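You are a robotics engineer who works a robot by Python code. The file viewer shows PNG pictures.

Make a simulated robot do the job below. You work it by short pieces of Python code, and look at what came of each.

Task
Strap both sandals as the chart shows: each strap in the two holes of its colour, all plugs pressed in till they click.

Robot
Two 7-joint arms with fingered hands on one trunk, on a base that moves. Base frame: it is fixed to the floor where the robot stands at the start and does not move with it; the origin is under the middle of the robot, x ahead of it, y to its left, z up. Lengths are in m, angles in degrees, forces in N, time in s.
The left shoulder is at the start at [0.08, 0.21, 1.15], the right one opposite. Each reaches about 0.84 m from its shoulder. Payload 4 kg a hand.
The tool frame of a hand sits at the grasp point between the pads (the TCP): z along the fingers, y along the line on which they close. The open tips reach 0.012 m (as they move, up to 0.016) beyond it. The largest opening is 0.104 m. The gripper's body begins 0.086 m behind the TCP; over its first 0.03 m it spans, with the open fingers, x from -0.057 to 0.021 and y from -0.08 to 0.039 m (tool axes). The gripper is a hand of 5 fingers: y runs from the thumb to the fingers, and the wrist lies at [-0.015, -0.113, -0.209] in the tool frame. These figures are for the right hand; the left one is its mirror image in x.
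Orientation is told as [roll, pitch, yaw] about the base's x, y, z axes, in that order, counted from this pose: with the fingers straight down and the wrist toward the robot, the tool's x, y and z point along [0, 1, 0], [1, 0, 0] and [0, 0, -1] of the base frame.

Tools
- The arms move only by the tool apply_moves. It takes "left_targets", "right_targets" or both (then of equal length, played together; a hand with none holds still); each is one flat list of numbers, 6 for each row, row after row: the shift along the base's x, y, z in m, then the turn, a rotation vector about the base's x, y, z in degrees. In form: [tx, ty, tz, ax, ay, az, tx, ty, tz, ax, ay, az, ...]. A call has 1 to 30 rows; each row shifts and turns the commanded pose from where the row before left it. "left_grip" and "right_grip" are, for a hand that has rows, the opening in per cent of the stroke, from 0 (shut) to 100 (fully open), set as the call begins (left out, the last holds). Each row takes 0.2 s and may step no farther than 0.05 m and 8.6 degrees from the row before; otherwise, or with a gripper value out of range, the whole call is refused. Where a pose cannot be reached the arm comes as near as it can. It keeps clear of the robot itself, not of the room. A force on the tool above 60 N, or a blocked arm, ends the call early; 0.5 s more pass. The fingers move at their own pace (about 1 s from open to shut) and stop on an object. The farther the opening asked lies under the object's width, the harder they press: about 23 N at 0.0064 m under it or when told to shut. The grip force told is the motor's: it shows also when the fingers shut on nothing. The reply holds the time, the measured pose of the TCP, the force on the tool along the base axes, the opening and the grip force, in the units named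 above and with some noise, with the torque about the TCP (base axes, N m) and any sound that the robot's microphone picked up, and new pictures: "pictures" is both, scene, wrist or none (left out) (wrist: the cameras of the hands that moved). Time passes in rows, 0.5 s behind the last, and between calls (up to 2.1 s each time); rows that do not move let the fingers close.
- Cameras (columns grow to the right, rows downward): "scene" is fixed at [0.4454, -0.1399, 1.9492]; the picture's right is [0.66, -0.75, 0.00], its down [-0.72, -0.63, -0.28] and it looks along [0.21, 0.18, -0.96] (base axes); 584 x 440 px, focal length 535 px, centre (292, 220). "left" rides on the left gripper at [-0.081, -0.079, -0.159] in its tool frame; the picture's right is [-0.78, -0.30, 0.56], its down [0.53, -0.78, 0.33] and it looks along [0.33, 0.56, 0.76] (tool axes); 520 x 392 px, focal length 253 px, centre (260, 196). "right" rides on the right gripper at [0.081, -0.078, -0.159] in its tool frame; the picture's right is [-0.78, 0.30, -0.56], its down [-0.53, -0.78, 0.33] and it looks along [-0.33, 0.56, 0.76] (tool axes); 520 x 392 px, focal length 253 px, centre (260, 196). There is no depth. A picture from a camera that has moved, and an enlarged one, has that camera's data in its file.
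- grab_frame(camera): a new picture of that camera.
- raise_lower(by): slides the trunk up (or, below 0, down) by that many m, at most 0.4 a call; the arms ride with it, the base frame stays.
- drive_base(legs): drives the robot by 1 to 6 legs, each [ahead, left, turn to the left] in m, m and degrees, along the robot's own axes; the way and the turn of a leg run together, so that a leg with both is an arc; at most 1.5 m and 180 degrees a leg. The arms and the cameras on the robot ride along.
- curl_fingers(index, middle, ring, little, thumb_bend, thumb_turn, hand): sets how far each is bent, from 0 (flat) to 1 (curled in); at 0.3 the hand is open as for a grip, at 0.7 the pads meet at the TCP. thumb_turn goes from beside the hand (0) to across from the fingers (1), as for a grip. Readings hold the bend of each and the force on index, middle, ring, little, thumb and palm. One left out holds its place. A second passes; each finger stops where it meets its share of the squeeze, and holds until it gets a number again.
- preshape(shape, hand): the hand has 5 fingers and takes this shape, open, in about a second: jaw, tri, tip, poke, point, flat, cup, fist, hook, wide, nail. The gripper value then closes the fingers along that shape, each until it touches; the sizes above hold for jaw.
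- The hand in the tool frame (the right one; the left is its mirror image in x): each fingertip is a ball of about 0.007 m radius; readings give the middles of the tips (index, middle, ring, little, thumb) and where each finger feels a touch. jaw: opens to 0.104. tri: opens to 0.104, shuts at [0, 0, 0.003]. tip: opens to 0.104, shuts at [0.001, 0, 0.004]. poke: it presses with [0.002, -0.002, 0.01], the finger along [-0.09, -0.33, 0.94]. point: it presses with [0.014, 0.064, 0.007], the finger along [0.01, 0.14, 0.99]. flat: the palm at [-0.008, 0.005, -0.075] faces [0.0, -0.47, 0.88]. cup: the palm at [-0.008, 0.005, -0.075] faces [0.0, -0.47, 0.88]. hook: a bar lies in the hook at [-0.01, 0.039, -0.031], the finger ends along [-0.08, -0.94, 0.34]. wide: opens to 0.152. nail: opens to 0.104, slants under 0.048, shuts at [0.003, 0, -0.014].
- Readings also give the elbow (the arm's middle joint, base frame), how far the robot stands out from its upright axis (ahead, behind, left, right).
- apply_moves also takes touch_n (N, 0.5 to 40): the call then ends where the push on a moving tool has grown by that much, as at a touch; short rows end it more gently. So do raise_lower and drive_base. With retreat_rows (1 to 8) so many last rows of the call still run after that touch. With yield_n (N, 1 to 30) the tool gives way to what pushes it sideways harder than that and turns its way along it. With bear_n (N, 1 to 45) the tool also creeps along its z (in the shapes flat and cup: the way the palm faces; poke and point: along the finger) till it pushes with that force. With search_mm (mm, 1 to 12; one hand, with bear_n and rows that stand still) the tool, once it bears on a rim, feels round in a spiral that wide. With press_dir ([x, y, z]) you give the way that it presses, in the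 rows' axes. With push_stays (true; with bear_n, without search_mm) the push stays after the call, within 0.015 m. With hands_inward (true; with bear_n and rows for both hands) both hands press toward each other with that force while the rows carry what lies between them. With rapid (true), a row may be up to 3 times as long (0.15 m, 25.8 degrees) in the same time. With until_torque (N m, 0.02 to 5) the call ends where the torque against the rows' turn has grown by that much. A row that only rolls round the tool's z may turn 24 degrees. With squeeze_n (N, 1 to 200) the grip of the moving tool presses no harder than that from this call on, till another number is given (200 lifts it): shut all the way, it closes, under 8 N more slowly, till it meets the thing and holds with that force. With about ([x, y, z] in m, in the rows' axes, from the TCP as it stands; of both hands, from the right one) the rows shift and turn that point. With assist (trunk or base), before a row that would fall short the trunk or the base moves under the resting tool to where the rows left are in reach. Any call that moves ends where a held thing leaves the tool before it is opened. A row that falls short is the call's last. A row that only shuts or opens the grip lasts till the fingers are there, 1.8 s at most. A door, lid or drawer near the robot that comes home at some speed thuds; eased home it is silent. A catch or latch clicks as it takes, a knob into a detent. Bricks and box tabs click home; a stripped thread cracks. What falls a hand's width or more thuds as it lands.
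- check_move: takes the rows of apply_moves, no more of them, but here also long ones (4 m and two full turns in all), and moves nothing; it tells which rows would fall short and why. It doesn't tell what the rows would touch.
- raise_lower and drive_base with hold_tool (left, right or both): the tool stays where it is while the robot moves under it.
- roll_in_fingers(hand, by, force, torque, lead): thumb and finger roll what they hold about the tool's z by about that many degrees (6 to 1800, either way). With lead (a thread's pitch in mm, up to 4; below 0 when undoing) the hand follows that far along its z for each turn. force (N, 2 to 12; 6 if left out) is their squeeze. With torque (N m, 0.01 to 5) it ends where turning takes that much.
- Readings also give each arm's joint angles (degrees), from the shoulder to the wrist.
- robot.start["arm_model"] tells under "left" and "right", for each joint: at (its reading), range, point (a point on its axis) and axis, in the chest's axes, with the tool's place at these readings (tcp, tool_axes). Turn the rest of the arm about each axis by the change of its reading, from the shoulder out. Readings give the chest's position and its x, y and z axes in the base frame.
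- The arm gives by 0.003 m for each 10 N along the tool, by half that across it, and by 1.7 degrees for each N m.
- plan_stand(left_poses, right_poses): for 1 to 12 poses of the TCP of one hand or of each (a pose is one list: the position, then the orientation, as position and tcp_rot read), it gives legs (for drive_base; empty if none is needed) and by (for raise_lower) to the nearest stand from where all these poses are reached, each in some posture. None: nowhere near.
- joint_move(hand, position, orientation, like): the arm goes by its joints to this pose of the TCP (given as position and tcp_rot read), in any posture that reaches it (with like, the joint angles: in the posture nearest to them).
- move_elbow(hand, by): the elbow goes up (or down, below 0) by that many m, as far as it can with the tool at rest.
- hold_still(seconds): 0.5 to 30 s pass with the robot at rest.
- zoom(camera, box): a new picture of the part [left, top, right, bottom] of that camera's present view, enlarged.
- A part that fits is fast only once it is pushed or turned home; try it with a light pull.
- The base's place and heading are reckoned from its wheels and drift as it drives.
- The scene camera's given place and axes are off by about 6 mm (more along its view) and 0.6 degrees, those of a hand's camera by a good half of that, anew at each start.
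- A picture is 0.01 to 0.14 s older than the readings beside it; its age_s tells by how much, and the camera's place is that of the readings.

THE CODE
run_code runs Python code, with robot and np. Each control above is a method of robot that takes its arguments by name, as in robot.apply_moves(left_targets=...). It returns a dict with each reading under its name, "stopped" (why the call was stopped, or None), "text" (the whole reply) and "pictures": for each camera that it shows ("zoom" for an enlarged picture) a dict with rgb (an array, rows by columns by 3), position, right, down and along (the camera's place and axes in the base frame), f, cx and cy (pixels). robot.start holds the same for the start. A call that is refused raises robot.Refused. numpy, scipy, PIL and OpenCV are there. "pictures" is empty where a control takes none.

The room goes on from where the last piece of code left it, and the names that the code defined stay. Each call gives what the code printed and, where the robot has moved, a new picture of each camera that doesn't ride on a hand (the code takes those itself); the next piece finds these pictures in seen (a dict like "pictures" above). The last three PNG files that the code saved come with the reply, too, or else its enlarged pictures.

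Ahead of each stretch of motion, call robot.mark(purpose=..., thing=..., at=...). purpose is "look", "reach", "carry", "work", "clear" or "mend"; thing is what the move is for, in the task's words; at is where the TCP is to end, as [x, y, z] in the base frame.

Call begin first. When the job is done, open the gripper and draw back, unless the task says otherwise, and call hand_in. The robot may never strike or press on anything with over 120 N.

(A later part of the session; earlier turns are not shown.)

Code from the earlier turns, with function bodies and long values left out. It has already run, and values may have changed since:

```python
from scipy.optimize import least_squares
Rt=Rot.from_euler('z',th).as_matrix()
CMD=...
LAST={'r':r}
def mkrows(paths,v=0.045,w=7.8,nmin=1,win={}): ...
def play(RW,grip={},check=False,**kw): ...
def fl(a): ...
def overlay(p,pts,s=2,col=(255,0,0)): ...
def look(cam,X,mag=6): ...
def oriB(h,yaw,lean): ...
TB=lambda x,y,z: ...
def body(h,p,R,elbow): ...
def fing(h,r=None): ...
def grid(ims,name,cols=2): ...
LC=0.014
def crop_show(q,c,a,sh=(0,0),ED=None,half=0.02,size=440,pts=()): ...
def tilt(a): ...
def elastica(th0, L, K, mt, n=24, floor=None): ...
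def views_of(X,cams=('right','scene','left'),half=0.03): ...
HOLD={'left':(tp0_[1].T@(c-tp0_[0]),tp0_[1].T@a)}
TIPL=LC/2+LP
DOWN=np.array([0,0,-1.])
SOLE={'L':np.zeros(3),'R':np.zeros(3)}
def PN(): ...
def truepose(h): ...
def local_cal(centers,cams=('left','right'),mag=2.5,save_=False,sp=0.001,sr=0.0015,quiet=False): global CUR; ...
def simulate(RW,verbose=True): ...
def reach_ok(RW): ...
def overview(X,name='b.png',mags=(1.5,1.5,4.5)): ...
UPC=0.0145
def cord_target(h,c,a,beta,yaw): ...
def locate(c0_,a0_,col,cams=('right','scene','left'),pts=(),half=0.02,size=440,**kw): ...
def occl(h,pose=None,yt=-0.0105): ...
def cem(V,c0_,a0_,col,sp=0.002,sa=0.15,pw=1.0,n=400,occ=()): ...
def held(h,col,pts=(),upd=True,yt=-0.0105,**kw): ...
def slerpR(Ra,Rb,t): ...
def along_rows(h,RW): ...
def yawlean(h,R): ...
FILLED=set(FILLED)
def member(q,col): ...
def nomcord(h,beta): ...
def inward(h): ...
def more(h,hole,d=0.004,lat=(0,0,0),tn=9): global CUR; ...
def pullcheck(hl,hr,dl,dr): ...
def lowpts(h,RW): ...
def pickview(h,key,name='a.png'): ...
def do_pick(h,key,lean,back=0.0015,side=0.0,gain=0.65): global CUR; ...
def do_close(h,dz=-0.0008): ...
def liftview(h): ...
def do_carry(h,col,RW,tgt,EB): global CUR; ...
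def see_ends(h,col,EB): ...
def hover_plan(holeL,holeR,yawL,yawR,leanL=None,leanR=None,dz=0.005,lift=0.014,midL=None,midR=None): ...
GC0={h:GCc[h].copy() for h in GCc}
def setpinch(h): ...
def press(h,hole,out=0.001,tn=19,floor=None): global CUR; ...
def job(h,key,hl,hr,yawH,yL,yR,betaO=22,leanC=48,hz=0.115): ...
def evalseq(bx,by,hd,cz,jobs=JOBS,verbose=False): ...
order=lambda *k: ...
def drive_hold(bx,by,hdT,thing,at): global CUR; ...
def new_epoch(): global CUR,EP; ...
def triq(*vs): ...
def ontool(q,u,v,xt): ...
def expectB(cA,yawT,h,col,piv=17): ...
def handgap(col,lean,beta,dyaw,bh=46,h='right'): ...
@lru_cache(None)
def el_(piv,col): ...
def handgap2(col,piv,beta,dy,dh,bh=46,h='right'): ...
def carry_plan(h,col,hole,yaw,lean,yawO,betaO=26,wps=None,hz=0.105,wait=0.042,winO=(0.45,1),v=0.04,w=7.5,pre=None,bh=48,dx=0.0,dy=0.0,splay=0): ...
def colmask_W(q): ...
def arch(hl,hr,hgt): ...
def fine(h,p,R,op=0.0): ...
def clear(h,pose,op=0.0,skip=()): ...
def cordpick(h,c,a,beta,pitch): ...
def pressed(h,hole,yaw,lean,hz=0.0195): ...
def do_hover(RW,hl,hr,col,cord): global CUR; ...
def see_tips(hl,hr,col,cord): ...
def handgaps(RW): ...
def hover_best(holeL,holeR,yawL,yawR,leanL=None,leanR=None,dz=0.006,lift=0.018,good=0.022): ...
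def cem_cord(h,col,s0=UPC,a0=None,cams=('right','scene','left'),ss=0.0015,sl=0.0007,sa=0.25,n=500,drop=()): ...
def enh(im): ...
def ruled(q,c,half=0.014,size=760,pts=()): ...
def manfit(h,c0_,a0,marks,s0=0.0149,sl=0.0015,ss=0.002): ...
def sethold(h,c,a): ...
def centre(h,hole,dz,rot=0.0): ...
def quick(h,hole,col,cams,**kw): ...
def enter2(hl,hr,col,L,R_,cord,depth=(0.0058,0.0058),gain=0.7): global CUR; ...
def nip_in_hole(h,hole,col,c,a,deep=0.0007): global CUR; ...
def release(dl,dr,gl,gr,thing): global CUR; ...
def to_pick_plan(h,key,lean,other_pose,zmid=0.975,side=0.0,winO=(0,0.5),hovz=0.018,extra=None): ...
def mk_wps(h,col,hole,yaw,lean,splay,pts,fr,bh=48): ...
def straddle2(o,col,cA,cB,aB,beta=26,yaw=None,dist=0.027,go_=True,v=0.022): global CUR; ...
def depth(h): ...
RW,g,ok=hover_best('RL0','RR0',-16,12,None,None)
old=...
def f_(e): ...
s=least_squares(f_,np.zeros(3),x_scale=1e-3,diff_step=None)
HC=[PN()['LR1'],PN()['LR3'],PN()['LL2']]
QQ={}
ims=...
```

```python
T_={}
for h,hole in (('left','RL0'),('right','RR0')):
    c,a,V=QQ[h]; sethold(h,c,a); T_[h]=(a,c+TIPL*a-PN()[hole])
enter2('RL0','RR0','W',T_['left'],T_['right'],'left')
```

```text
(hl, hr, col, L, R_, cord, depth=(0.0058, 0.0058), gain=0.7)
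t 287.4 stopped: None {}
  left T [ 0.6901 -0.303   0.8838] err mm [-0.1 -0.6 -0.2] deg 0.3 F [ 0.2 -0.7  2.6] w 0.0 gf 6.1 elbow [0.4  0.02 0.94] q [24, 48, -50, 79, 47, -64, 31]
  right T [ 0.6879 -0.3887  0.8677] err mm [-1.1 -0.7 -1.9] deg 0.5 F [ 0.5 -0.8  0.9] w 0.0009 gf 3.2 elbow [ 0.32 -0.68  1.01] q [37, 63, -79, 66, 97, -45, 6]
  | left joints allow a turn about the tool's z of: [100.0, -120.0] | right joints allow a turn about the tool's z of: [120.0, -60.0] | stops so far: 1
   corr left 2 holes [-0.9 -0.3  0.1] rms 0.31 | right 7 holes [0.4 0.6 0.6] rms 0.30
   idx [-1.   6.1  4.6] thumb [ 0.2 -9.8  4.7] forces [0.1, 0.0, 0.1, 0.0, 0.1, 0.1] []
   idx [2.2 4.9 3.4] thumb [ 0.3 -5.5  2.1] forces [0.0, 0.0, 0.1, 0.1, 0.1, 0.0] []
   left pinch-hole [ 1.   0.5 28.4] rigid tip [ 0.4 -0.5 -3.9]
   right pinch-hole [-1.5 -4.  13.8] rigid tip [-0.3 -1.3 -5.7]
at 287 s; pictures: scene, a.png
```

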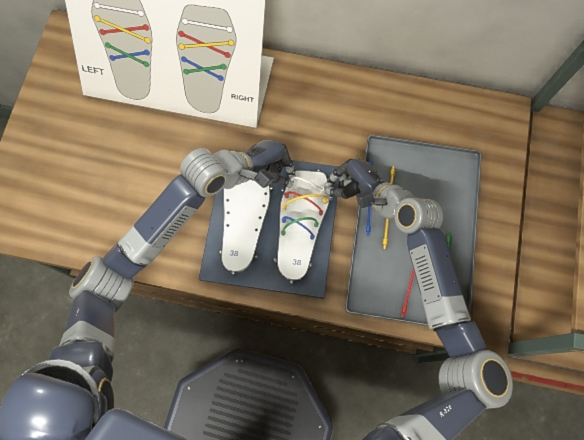

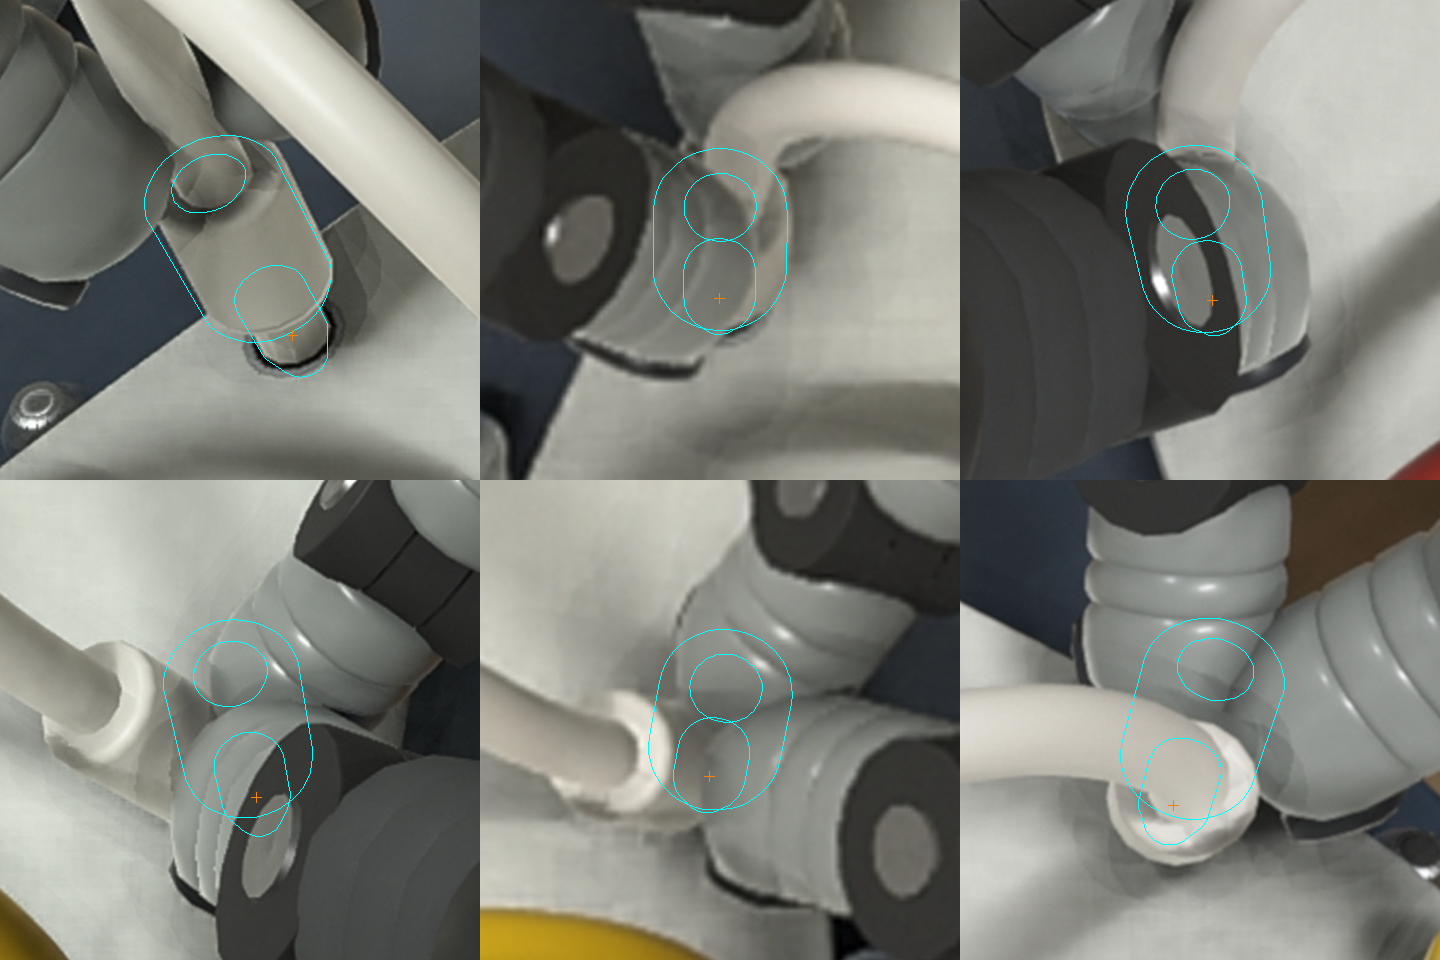

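```python
Hh=PN()['RR0']; a0=TB(0.0,-0.62,-0.78); c0_=Hh-a0*0.012
c,a,ims=locate(c0_,a0,'W',sa=0.2,sp=0.003,occ=occl('right',None,-0.0055),pts=[Hh],half=0.025,size=480)
print('tip-hole',(Rt.T@(c+TIPL*a-Hh)*1000).round(1))
V=views_of(c0_); RU=[ruled(q,c0_,half=0.025,size=480) for q in V]
grid(ims+[r_[0] for r_ in RU],'a.png',3); overview((PN()['RL0']+Hh)/2+(0,0,0.02),mags=(2.5,2.5,6))
```

```text
plug [ 0.6848 -0.3705  0.8627] axisT [ 0.288 -0.559 -0.778] tilt from down 38.9 score -7
tip-hole [ 1.5  1.8 -2.3]
at 287 s; pictures: a.png, b.png
```

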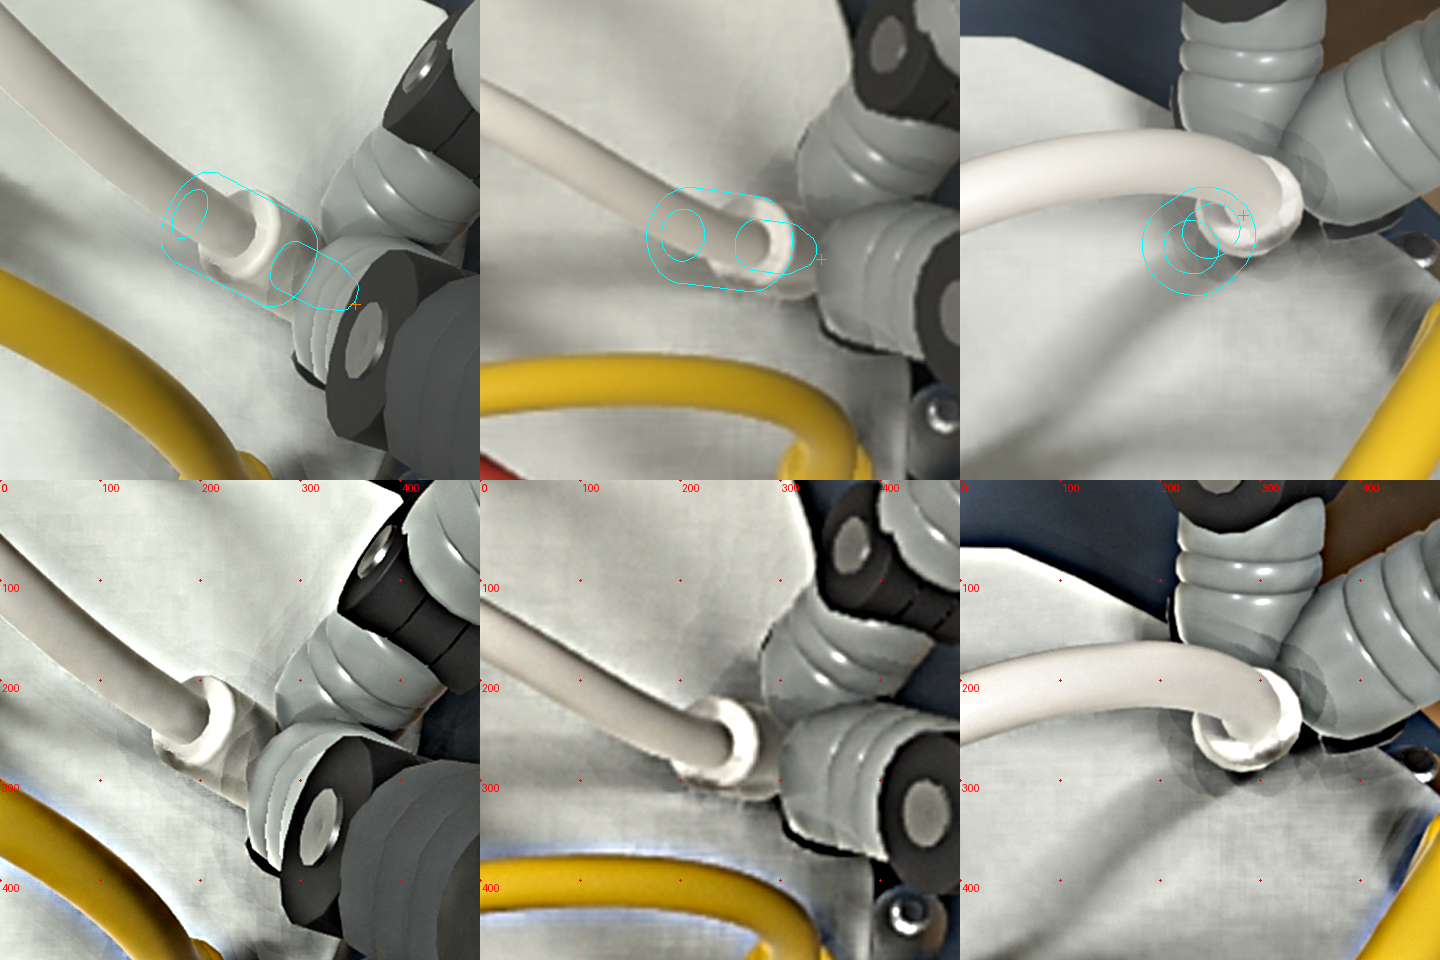

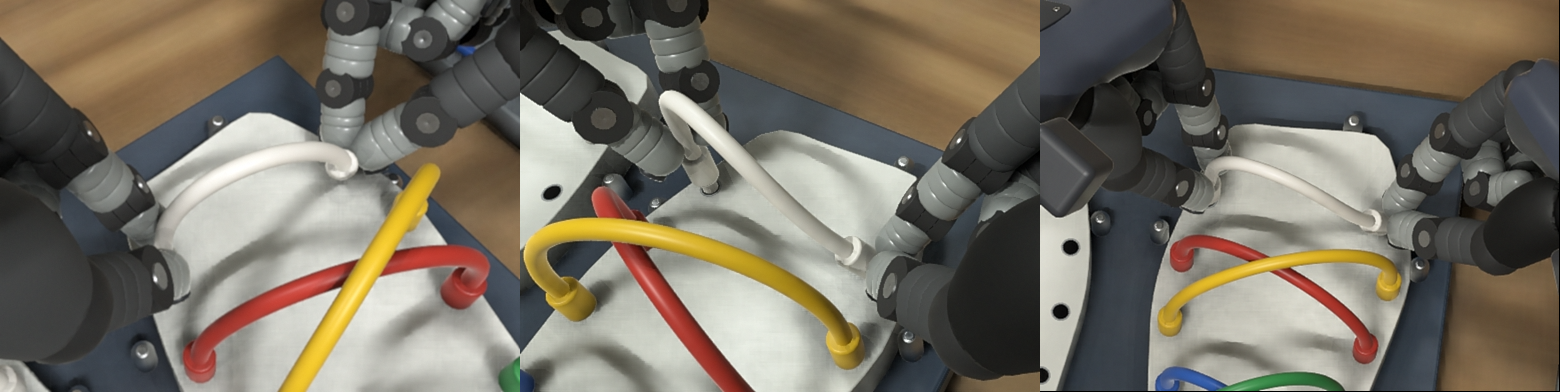

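```python
top=triq((RU[0][1],(194,244)),(RU[1][1],(236,261)),(RU[2][1],(288,240)))
print('top-hole',(Rt.T@(top-Hh)*1000).round(1),np.linalg.norm(top-Hh),LC)
a0=(Hh+(0,0,-0.0005))-top; a0/=np.linalg.norm(a0); c0_=top+a0*LC/2
c,a,ims=locate(c0_,a0,'W',sa=0.08,sp=0.0006,occ=occl('right',None,-0.0055),pts=[Hh],half=0.02,size=480)
print('tip-hole',(Rt.T@(c+TIPL*a-Hh)*1000).round(1),'start',tilt(a0),(Rt.T@(c0_+TIPL*a0-Hh)*1000).round(1))
grid(ims+[crop_show(q,c0_,a0,pts=[Hh,c0_-UPC*a0],half=0.02,size=480) for q in views_of(c0_)],'a.png',3)
```

```text
resid px [ 1.9 -1.4 -2.2  2.7  0.3 -1. ]
top-hole [-5.7  7.8 17.8] 0.02026075379939161 0.014
 plug [ 0.6836 -0.3758  0.8641] axisT [ 0.169 -0.343 -0.924] tilt from down 22.5 score 9
tip-hole [-1.6  0.1 -3.2] start axisT [ 0.277 -0.378 -0.883] tilt from down 27.9 [ 0.7 -1.  -2.8]
at 287 s; pictures: a.png
```

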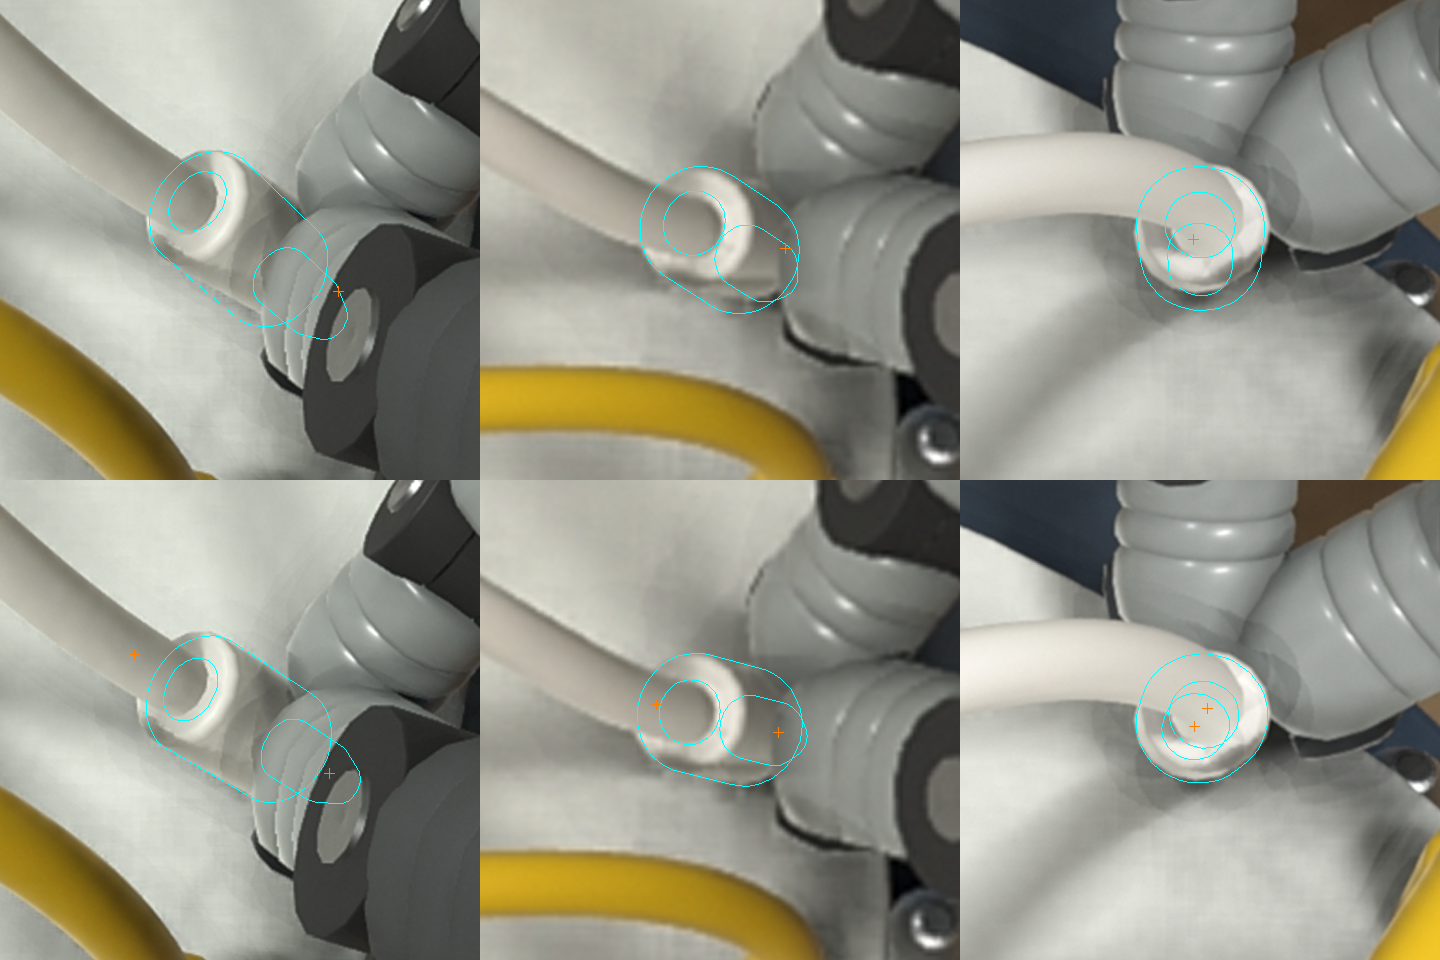

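```python
cW,aW=c0_.copy(),a0.copy(); cp=cW-UPC*aW+TB(-0.0003,0.0004,-0.0002)
print((Rt.T@(cp-Hh)*1000).round(1))
for yaw in (5,15,25,35):
    for lean in (20,30,40):
        R=oriB('right',yaw,lean); p=cp+R[:,1]*0.003-R@GC0['right']
        q=(p,R); g_=min(np.linalg.norm(x-y)-rx-ry for x,rx in body('left',*CMD['left'],CMD['left'][0]+(0,0,1))[:9] for y,ry in body('right',p,R,p+(0,0,1))[:9])
        print(yaw,lean,clear('right',q,6)[0][0],clear('right',(cp+R[:,1]*0.003-R@GC0['right'],R),0)[0][0],'hands %.3f'%g_,'axis in tool',(R.T@aW).round(2))
```

```text
[-8.1 11.1 24.2]
5 20 (np.float64(-9.9), 'RY', 'thumb') (np.float64(-5.6), 'RY', 'thumb') hands 0.030 axis in tool [-0.68  0.24  0.69]
5 30 (np.float64(-7.6), 'RY', 'thumb') (np.float64(-4.7), 'RY', 'thumb') hands 0.031 axis in tool [-0.79  0.24  0.56]
5 40 (np.float64(-6.8), 'RY', 'thumb') (np.float64(-4.2), 'RY', 'thumb') hands 0.032 axis in tool [-0.87  0.24  0.42]
15 20 (np.float64(-6.3), 'RY', 'thumb') (np.float64(-3.2), 'RY', 'thumb') hands 0.030 axis in tool [-0.71  0.17  0.68]
15 30 (np.float64(-5.4), 'RY', 'thumb') (np.float64(-2.0), 'RY', 'thumb') hands 0.030 axis in tool [-0.82  0.17  0.55]
15 40 (np.float64(-4.1), 'RY', 'thumb') (np.float64(-0.5), 'RY', 'thumb') hands 0.031 axis in tool [-0.9   0.17  0.4 ]
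25 20 (np.float64(-3.9), 'RY', 'thumb') (np.float64(-0.3), 'RY', 'thumb') hands 0.029 axis in tool [-0.73  0.09  0.67]
25 30 (np.float64(-2.1), 'RY', 'thumb') (np.float64(1.3), 'RY', 'thumb') hands 0.029 axis in tool [-0.84  0.09  0.54]
25 40 (np.float64(-1.5), 'RY', 'thumb') (np.float64(2.4), 'RY', 'thumb') hands 0.030 axis in tool [-0.92  0.09  0.38]
35 20 (np.float64(-0.7), 'RY', 'thumb') (np.float64(2.4), 'RY', 'thumb') hands 0.028 axis in tool [-0.74  0.01  0.67]
35 30 (np.float64(0.3), 'RY', 'thumb') (np.float64(4.1), 'RY', 'thumb') hands 0.029 axis in tool [-0.85  0.01  0.53]
35 40 (np.float64(1.3), 'RY', 'thumb') (np.float64(5.3), 'RY', 'thumb') hands 0.029 axis in tool [-0.93  0.01  0.38]
at 287 s; pictures: none, as the robot has not moved
```

```python
h='right'; CMD[h]=list(truepose(h)); R=oriB(h,35,30); gp=(cp+R[:,1]*0.0022-R@GC0[h],R)
inw=R[:,0].copy(); inw[2]=0; inw/=np.linalg.norm(inw)
mid=(gp[0]-inw*0.012+(0,0,0.0005),slerpR(CMD[h][1],R,0.7))
RW=mkrows({h:[mid,gp]},v=0.008,w=6)
pl=[(cW+aW*t,0.005) for t in (-0.005,0,0.005)]+[(cW+aW*t,0.0027) for t in (-0.01,-0.015,-0.02)]
print([clear(h,p_,5)[0][0][0] for p_ in along_rows(h,RW)],[round(1000*min(np.linalg.norm(X-c_)-r_-r2 for X,r_,k in fine(h,*p_,5) for c_,r2 in pl),1) for p_ in along_rows(h,RW)])
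g=simulate(RW); ok=reach_ok(RW); print(g,ok)
if g>0.015 and ok:
    robot.mark(purpose='mend',thing='white strap just above its plug, which slid out of the pinch',at=fl(gp[0]))
    play(RW,{h:14}); CUR={}; fing(h); local_cal(HC)
    tp,tR=truepose(h); pin=tp+tR@GC0[h]; print('pinch-hole',(Rt.T@(pin-Hh)*1000).round(1))
    V=views_of(cW); RU=[ruled(q,cW,half=0.02,size=480) for q in V]
    grid([crop_show(q,cW,aW,pts=[Hh,pin],half=0.02,size=480) for q in V]+[r_[0] for r_ in RU],'a.png',3)
```

```text
[np.float64(3.6), np.float64(5.4), np.float64(6.6), np.float64(6.0), np.float64(2.0), np.float64(0.4)] [np.float64(4.4), np.float64(3.6), np.float64(2.9), np.float64(2.3), np.float64(1.8), np.float64(1.4)]
  sim right 6 rows q [25, 71, -75, 50, 105, -63, -18] err 0.0000 margin 48 elbow [ 0.38 -0.64  1.05] gaps: table 0.101 post 0.065 shelf 0.085
  arm-arm gap min 0.029 at row 5, end 0.029
0.0291156209366405 True
t 288.9 stopped: None {}
  right T [ 0.6855 -0.3718  0.8787] err mm [ 1.5 -0.8 -0.8] deg 0.5 F [-0.7  0.4 -1. ] w 0.0127 gf 0.1 elbow [ 0.37 -0.64  1.05] q [24, 70, -73, 51, 104, -63, -18]
  | right joints allow a turn about the tool's z of: [120.0, -40.0] | stops so far: 1
   idx [ 1.2 13.3  3.7] thumb [  0.6 -15.1   2.8] forces [0.0, 0.0, 0.1, 0.0, 0.0, 0.0] []
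   corr left 2 holes [-0.9 -0.4  0.1] rms 0.31 | right 8 holes [ 0.8 -0.2  0.2] rms 0.22
pinch-hole [-5.6 13.  23.7]
at 289 s; pictures: scene, a.png
```

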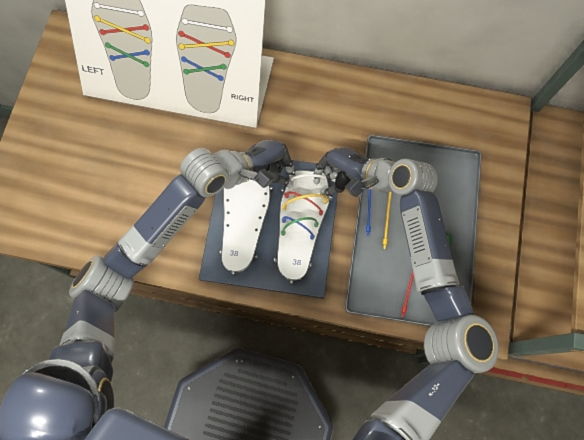

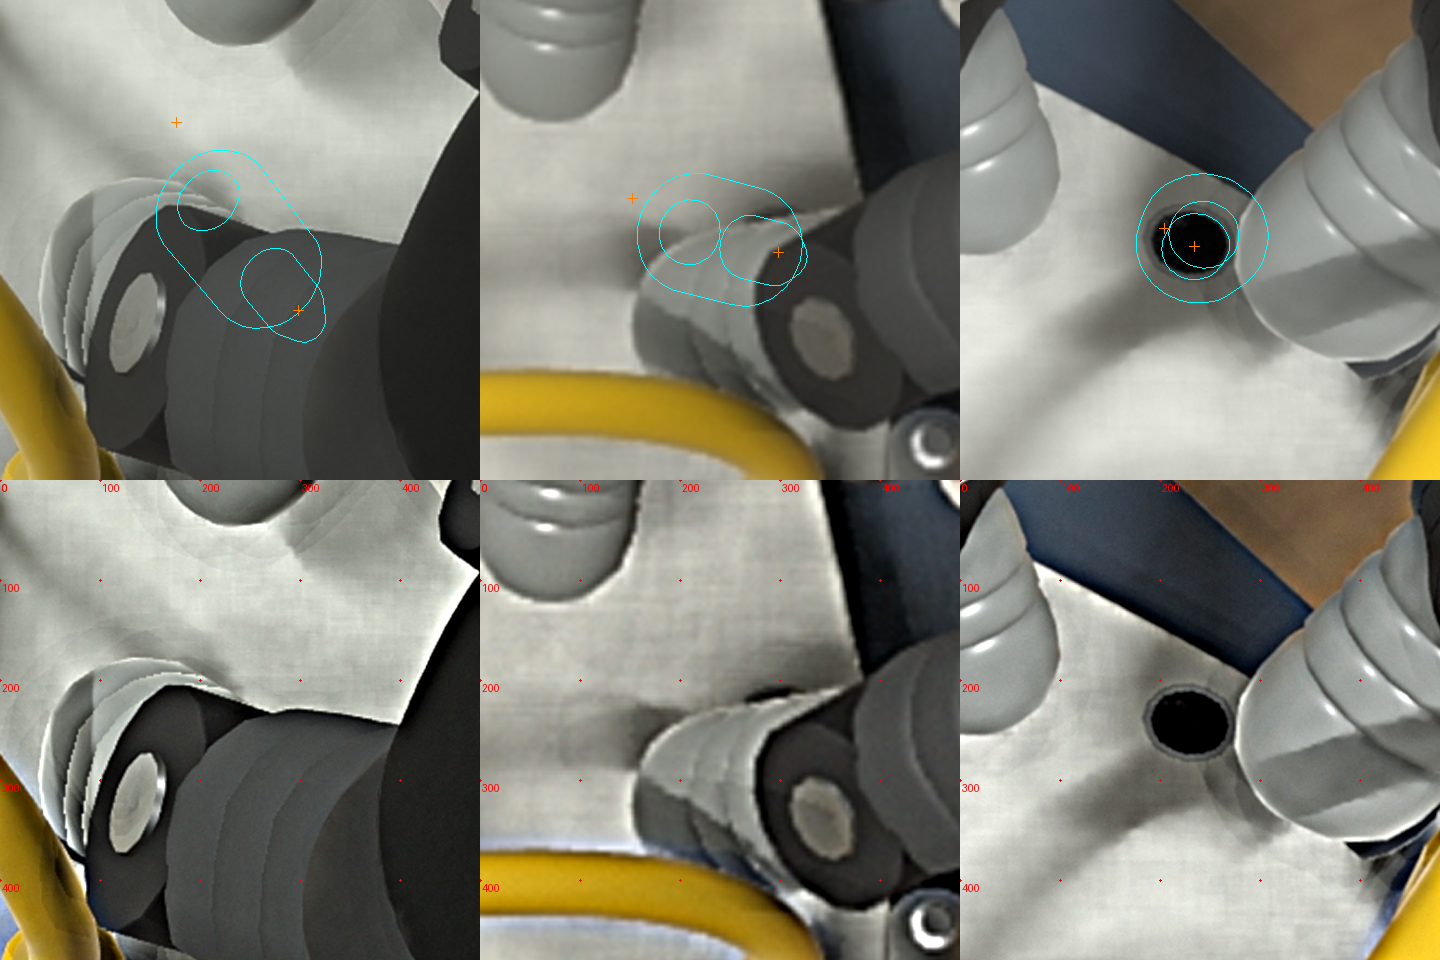

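```python
X=(PN()['RL0']+Hh)/2+(0,0,0.04); qs=[look(c_,X,m) for c_,m in zip(('left','right','scene'),(1.2,1.2,5))]
grid([overlay(q,[],1.3) for q in qs],'a.png',2); print(LAST['r']['left_contact_force'],LAST['r']['left_fingertips'])
```

```text
[0.2, -0.6, 2.4] [[-0.001, 0.0061, 0.0046], [0.0077, -0.0018, -0.059], [0.0248, -0.0039, -0.0648], [0.0371, -0.0056, -0.0707], [0.0002, -0.0098, 0.0047]]
at 289 s; pictures: a.png
```

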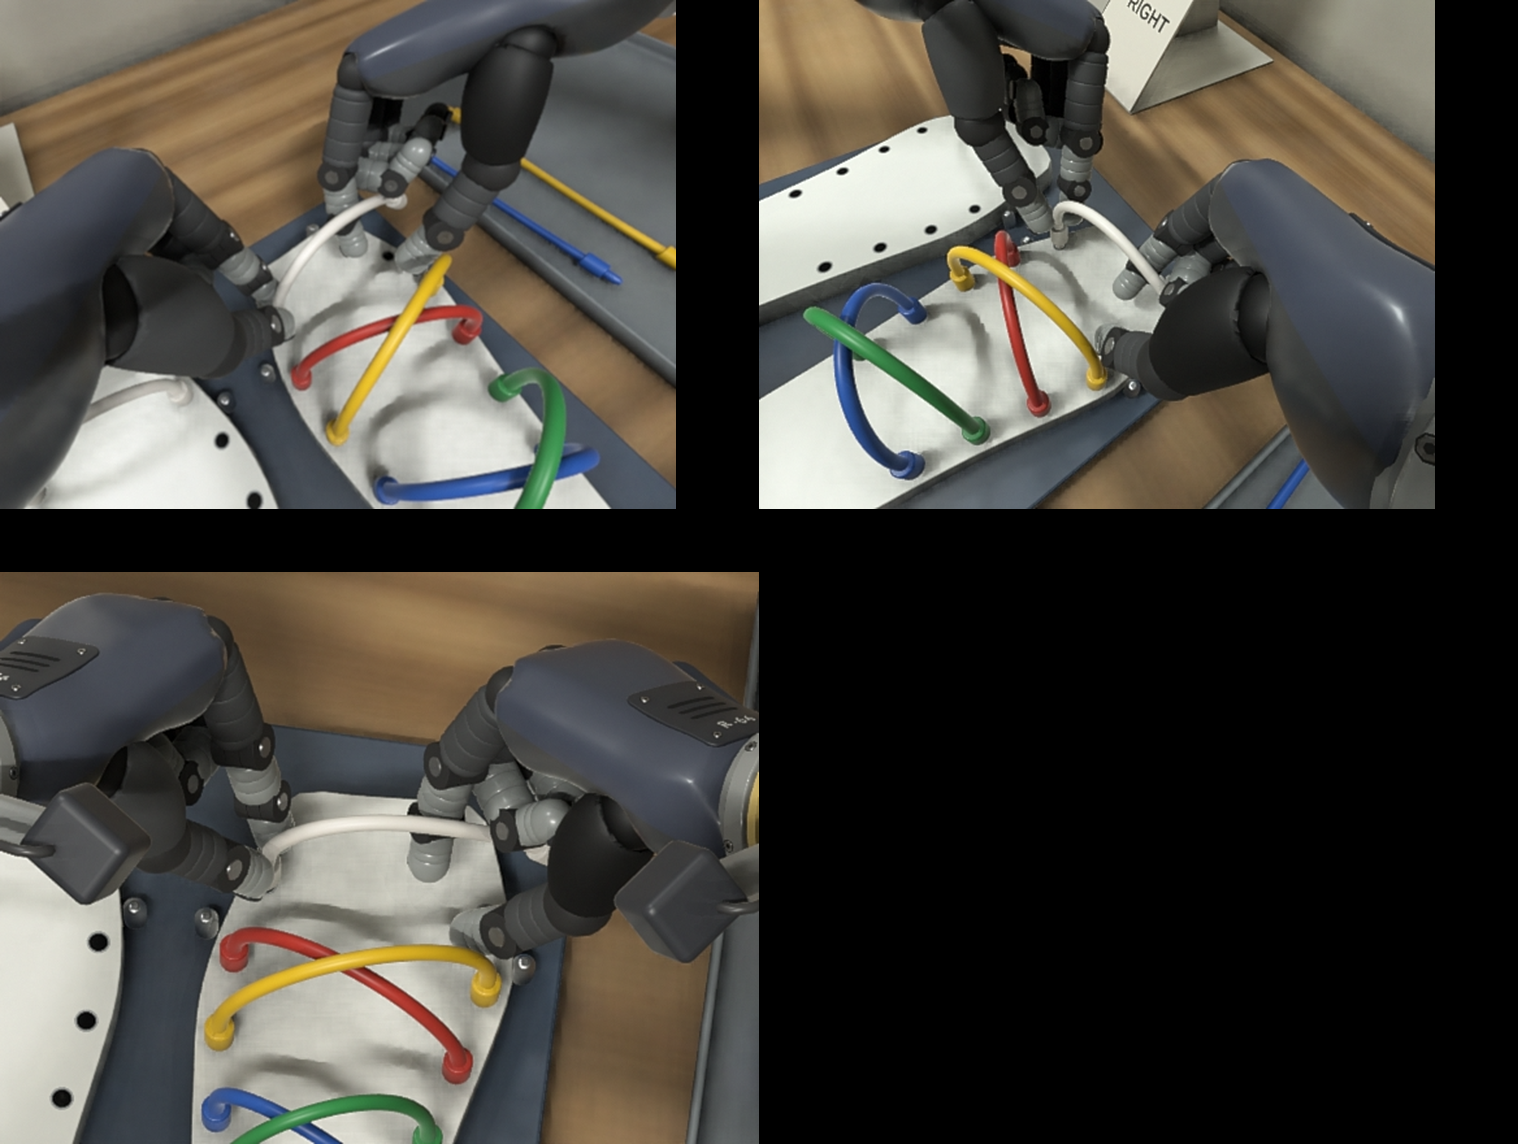

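```python
X=triq((qs[0],(394/1.3,199/1.3)),(qs[2],(530/1.3,(850-572)/1.3))); print((Rt.T@X).round(4))
V=views_of(X); RU=[ruled(q,X,half=0.03,size=500) for q in V]; grid([r_[0] for r_ in RU],'a.png',3)
tp,tR=truepose('right'); print((tR.T@(X-tp)*1000).round(1),LAST['r']['right_fingertips'])
for L_ in (0.122,0.114):
    for p in (0,6): x,z,t,zm=elastica(np.radians(p),L_,3.9e-4,0.1); print(L_,p,round(x,3),round(z,3),round(t),round(zm,3))
```

```text
resid px [ 0.6  0.7 -0.  -0.6]
[ 0.7022 -0.3925  0.8828]
[-22.4   1.6 -17.3] [[0.0012, 0.0133, 0.0037], [-0.0079, -0.0037, -0.0476], [-0.0245, -0.007, -0.0556], [-0.0355, -0.0084, -0.0617], [0.0006, -0.0151, 0.0028]]
0.122 0 0.099 -0.008 43 0.035
0.122 6 0.1 -0.016 41 0.032
0.114 0 0.097 0.008 54 0.037
0.114 6 0.098 -0.001 50 0.033
at 289 s; pictures: a.png
```

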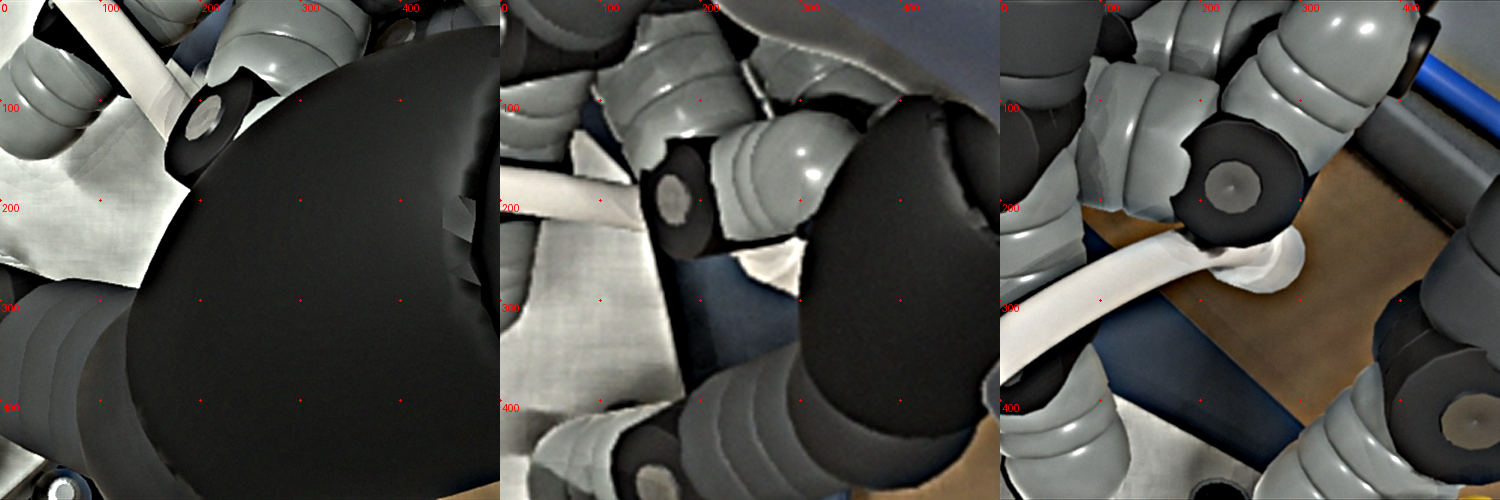

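```python
d=X-PN()['RL0']; d[2]=0; d/=np.linalg.norm(d); a0=np.sin(np.radians(52))*d+np.cos(np.radians(52))*DOWN
Vl=[q for q in V if q['cam'] in('left','scene')]
cB,aB,s=cem(Vl,X+a0*0.002,a0,'W',sp=0.002,sa=0.1); print((Rt.T@cB).round(4),tilt(aB),s)
grid([crop_show(q,cB,aB,half=0.025,size=480,pts=[cB-UPC*aB]) for q in V],'a.png',3)
LB=body('left',*CMD['left'],CMD['left'][0]+(0,0,1))[:9]
for yaw in (10,20,30):
    for b in (40,46,52):
        gp=cord_target('right',cB,aB,b,yaw); g_=min(np.linalg.norm(x-y)-rx-ry for x,rx in LB for y,ry in body('right',*gp,gp[0]+(0,0,1))[:9])
        print(yaw,b,np.round(yawlean('right',gp[1])),'hands %.3f'%g_,clear('right',gp,6),clear('right',pressed('right','RR0',yaw,b))[0][0],clear('right',pressed('right','RR0',yaw,b))[1])
```

```text
[ 0.7019 -0.3909  0.8846] axisT [ 0.068 -0.698 -0.713] tilt from down 44.5 -15.19555850029139
10 40 [ 8. -4.  2.] hands -0.027 ([(np.float64(14.6), 'RY', 'thumb'), (np.float64(35.2), 'RR', 'thumb')], 'low 0.889 thumb at [ 0.687 -0.384  0.896]') (np.float64(7.0), 'RY', 'thumb') low 0.865 thumb at [ 0.68  -0.384  0.872]
10 46 [8. 2. 2.] hands -0.011 ([(np.float64(15.5), 'RY', 'thumb'), (np.float64(36.8), 'RR', 'thumb')], 'low 0.889 thumb at [ 0.687 -0.384  0.896]') (np.float64(7.3), 'RY', 'thumb') low 0.865 thumb at [ 0.68  -0.384  0.872]
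10 52 [8. 8. 2.] hands 0.008 ([(np.float64(16.1), 'RY', 'thumb'), (np.float64(38.3), 'RR', 'thumb')], 'low 0.889 thumb at [ 0.687 -0.384  0.896]') (np.float64(7.7), 'RY', 'thumb') low 0.864 thumb at [ 0.68  -0.384  0.871]
20 40 [14. -4.  7.] hands -0.022 ([(np.float64(17.6), 'RY', 'thumb'), (np.float64(39.2), 'RR', 'thumb')], 'low 0.890 thumb at [ 0.687 -0.385  0.897]') (np.float64(9.5), 'RY', 'thumb') low 0.865 thumb at [ 0.681 -0.385  0.872]
20 46 [13.  2.  7.] hands -0.003 ([(np.float64(18.4), 'RY', 'thumb'), (np.float64(40.6), 'RR', 'thumb')], 'low 0.890 thumb at [ 0.687 -0.385  0.897]') (np.float64(10.0), 'RY', 'thumb') low 0.865 thumb at [ 0.681 -0.385  0.872]
20 52 [12.  8.  7.] hands 0.016 ([(np.float64(18.9), 'RY', 'thumb'), (np.float64(41.8), 'RR', 'thumb')], 'low 0.890 thumb at [ 0.687 -0.385  0.897]') (np.float64(10.4), 'RY', 'thumb') low 0.864 thumb at [ 0.681 -0.385  0.871]
30 40 [19. -3. 13.] hands -0.013 ([(np.float64(20.2), 'RY', 'thumb'), (np.float64(42.7), 'RR', 'thumb')], 'low 0.892 thumb at [ 0.688 -0.386  0.899]') (np.float64(11.5), 'RY', 'thumb') low 0.865 thumb at [ 0.681 -0.387  0.872]
30 46 [18.  3. 13.] hands 0.006 ([(np.float64(20.5), 'RY', 'thumb'), (np.float64(43.9), 'RR', 'thumb')], 'low 0.892 thumb at [ 0.688 -0.386  0.899]') (np.float64(11.5), 'RY', 'thumb') low 0.865 thumb at [ 0.681 -0.387  0.872]
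30 52 [17.  9. 13.] hands 0.026 ([(np.float64(20.7), 'RY', 'thumb'), (np.float64(44.7), 'RR', 'thumb')], 'low 0.891 thumb at [ 0.688 -0.386  0.898]') (np.float64(11.4), 'RY', 'thumb') low 0.864 thumb at [ 0.681 -0.387  0.871]
at 289 s; pictures: a.png
```

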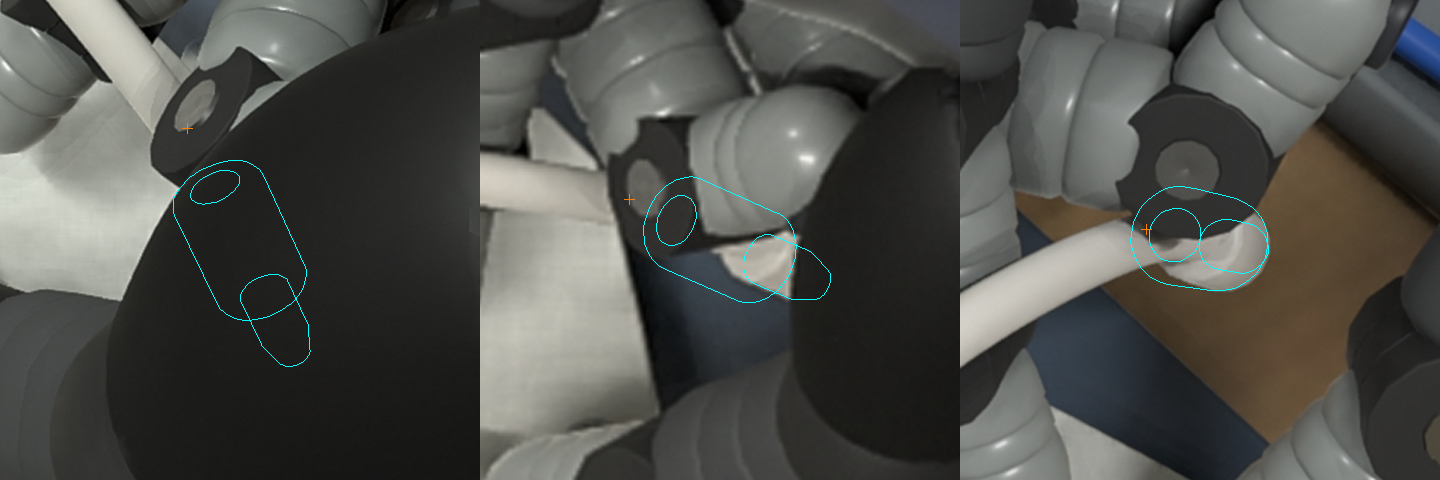

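```python
a0=np.sin(np.radians(52))*d+np.cos(np.radians(52))*DOWN; cB=X+a0*0.007+(0,0,0.003); aB=a0
cord=[(cB+aB*t,0.005) for t in (-0.005,0,0.005)]+[(cB+aB*t,0.0028) for t in (0.009,0.014,-0.01,-0.015,-0.02)]
for yaw in (35,45,52):
    for b in (44,48,52):
        gp=cord_target('right',cB,aB,b,yaw); g_=min(np.linalg.norm(x-y)-rx-ry for x,rx in LB for y,ry in body('right',*gp,gp[0]+(0,0,1))[:9])
        print(yaw,b,np.round(yawlean('right',gp[1])),'hands %.3f'%g_,clear('right',gp,9)[0][0])
gp=cord_target('right',cB,aB,48,48); CMD['right']=list(truepose('right'))
mid=(CMD['right'][0]*0.35+gp[0]*0.65+(0,0,0.005),slerpR(CMD['right'][1],gp[1],0.4))
RW=mkrows({'right':[mid,(gp[0]+d*0.004+(0,0,0.003),gp[1])]},v=0.012,w=6)
print([round(1000*min(np.linalg.norm(X_-c_)-r_-r2 for X_,r_,k in fine('right',*p_,9) for c_,r2 in cord),1) for p_ in along_rows('right',RW)],[clear('right',p_,9)[0][0][0] for p_ in along_rows('right',RW)])
print(simulate(RW),reach_ok(RW),handgaps({'left':np.zeros_like(RW['right']),'right':RW['right']}).round(3))
```

```text
35 44 [21. -7. 13.] hands -0.017 (np.float64(19.3), 'RY', 'thumb')
35 48 [20. -3. 13.] hands -0.006 (np.float64(19.7), 'RY', 'thumb')
35 52 [19.  1. 13.] hands 0.006 (np.float64(19.8), 'RY', 'thumb')
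45 44 [26. -5. 19.] hands -0.010 (np.float64(21.4), 'RY', 'thumb')
45 48 [25. -1. 19.] hands 0.002 (np.float64(21.4), 'RY', 'thumb')
45 52 [24.  2. 19.] hands 0.015 (np.float64(21.4), 'RY', 'thumb')
52 44 [30. -4. 23.] hands -0.003 (np.float64(22.9), 'RY', 'thumb')
52 48 [29. -0. 23.] hands 0.009 (np.float64(22.9), 'RY', 'thumb')
52 52 [27.  4. 23.] hands 0.022 (np.float64(22.9), 'RY', 'thumb')
[np.float64(8.6), np.float64(11.0), np.float64(8.1), np.float64(6.0), np.float64(5.6), np.float64(5.8), np.float64(6.1), np.float64(6.0)] [np.float64(0.7), np.float64(5.2), np.float64(11.2), np.float64(15.5), np.float64(18.6), np.float64(21.6), np.float64(24.0), np.float64(25.0)]
  sim right 8 rows q [10, 87, -90, 46, 86, -72, 3] err 0.0000 margin 37 elbow [ 0.43 -0.58  1.14] gaps: table 0.142 post 0.083 shelf 0.104
  arm-arm gap min 0.009 at row 7, end 0.009
0.00871370461369551 True [0.03  0.033 0.037 0.041 0.04  0.025 0.013 0.009]
at 289 s; pictures: scene
```

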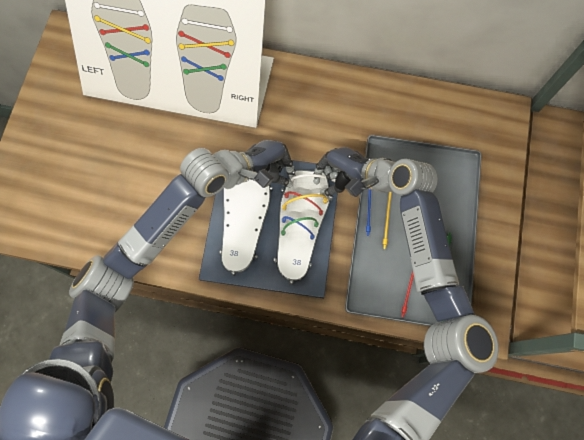

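```python
gp=cord_target('right',cB,aB,58,42); CMD['right']=list(truepose('right'))
mid=(CMD['right'][0]*0.35+gp[0]*0.65+(0,0,0.005),slerpR(CMD['right'][1],gp[1],0.4))
RW=mkrows({'right':[mid,(gp[0]+d*0.003+(0,0,0.003),gp[1])]},v=0.012,w=6)
print(np.round(yawlean('right',gp[1])),[round(1000*min(np.linalg.norm(X_-c_)-r_-r2 for X_,r_,k in fine('right',*p_,9) for c_,r2 in cord),1) for p_ in along_rows('right',RW)],[clear('right',p_,9)[0][0][0] for p_ in along_rows('right',RW)])
g=simulate(RW); ok=reach_ok(RW)
if g>0.02 and ok:
    robot.mark(purpose='mend',thing='free end of the white strap, which sprang out of its hole',at=fl(gp[0]))
    play(RW,{'right':20}); CUR={}; fing('right'); local_cal(HC)
    tp,tR=truepose('right'); pin=tp+tR@GC0['right']
    c,a,ims=locate(cB,aB,'W',occ=occl('right',None,-0.018),sp=0.003,sa=0.2,half=0.025,size=480,pts=[pin])
    V=views_of(cB); RU=[ruled(q,cB,half=0.025,size=480) for q in V]; grid(ims+[r_[0] for r_ in RU],'a.png',3)
```

```text
[21.  8. 17.] [np.float64(9.2), np.float64(9.8), np.float64(6.6), np.float64(5.5), np.float64(6.0), np.float64(6.4), np.float64(6.8)] [np.float64(0.9), np.float64(6.1), np.float64(12.6), np.float64(16.5), np.float64(19.6), np.float64(22.1), np.float64(23.2)]
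  sim right 7 rows q [15, 85, -86, 48, 89, -69, 6] err 0.0000 margin 39 elbow [ 0.42 -0.6   1.13] gaps: table 0.141 post 0.082 shelf 0.104
  arm-arm gap min 0.030 at row 0, end 0.035
t 291.0 stopped: None {}
  right T [ 0.7039 -0.3907  0.8991] err mm [-0.1 -0.4  2.3] deg 0.2 F [-0.4 -0.2  0.3] w 0.0188 gf 0.0 elbow [ 0.41 -0.61  1.13] q [15, 86, -87, 50, 89, -69, 7]
  | right joints allow a turn about the tool's z of: [90.0, -40.0] | stops so far: 1
   idx [-0.6 17.1  3.9] thumb [ -0.4 -18.    2.6] forces [0.0, 0.1, 0.0, 0.1, 0.0, 0.0] []
   corr left 2 holes [-0.9 -0.4  0.1] rms 0.32 | right 4 holes [ 1.  -0.2  0. ] rms 0.29
 plug [ 0.7006 -0.3995  0.8747] axisT [ 0.118 -0.62  -0.775] tilt from down 39.2 score 9
at 291 s; pictures: scene, a.png
```

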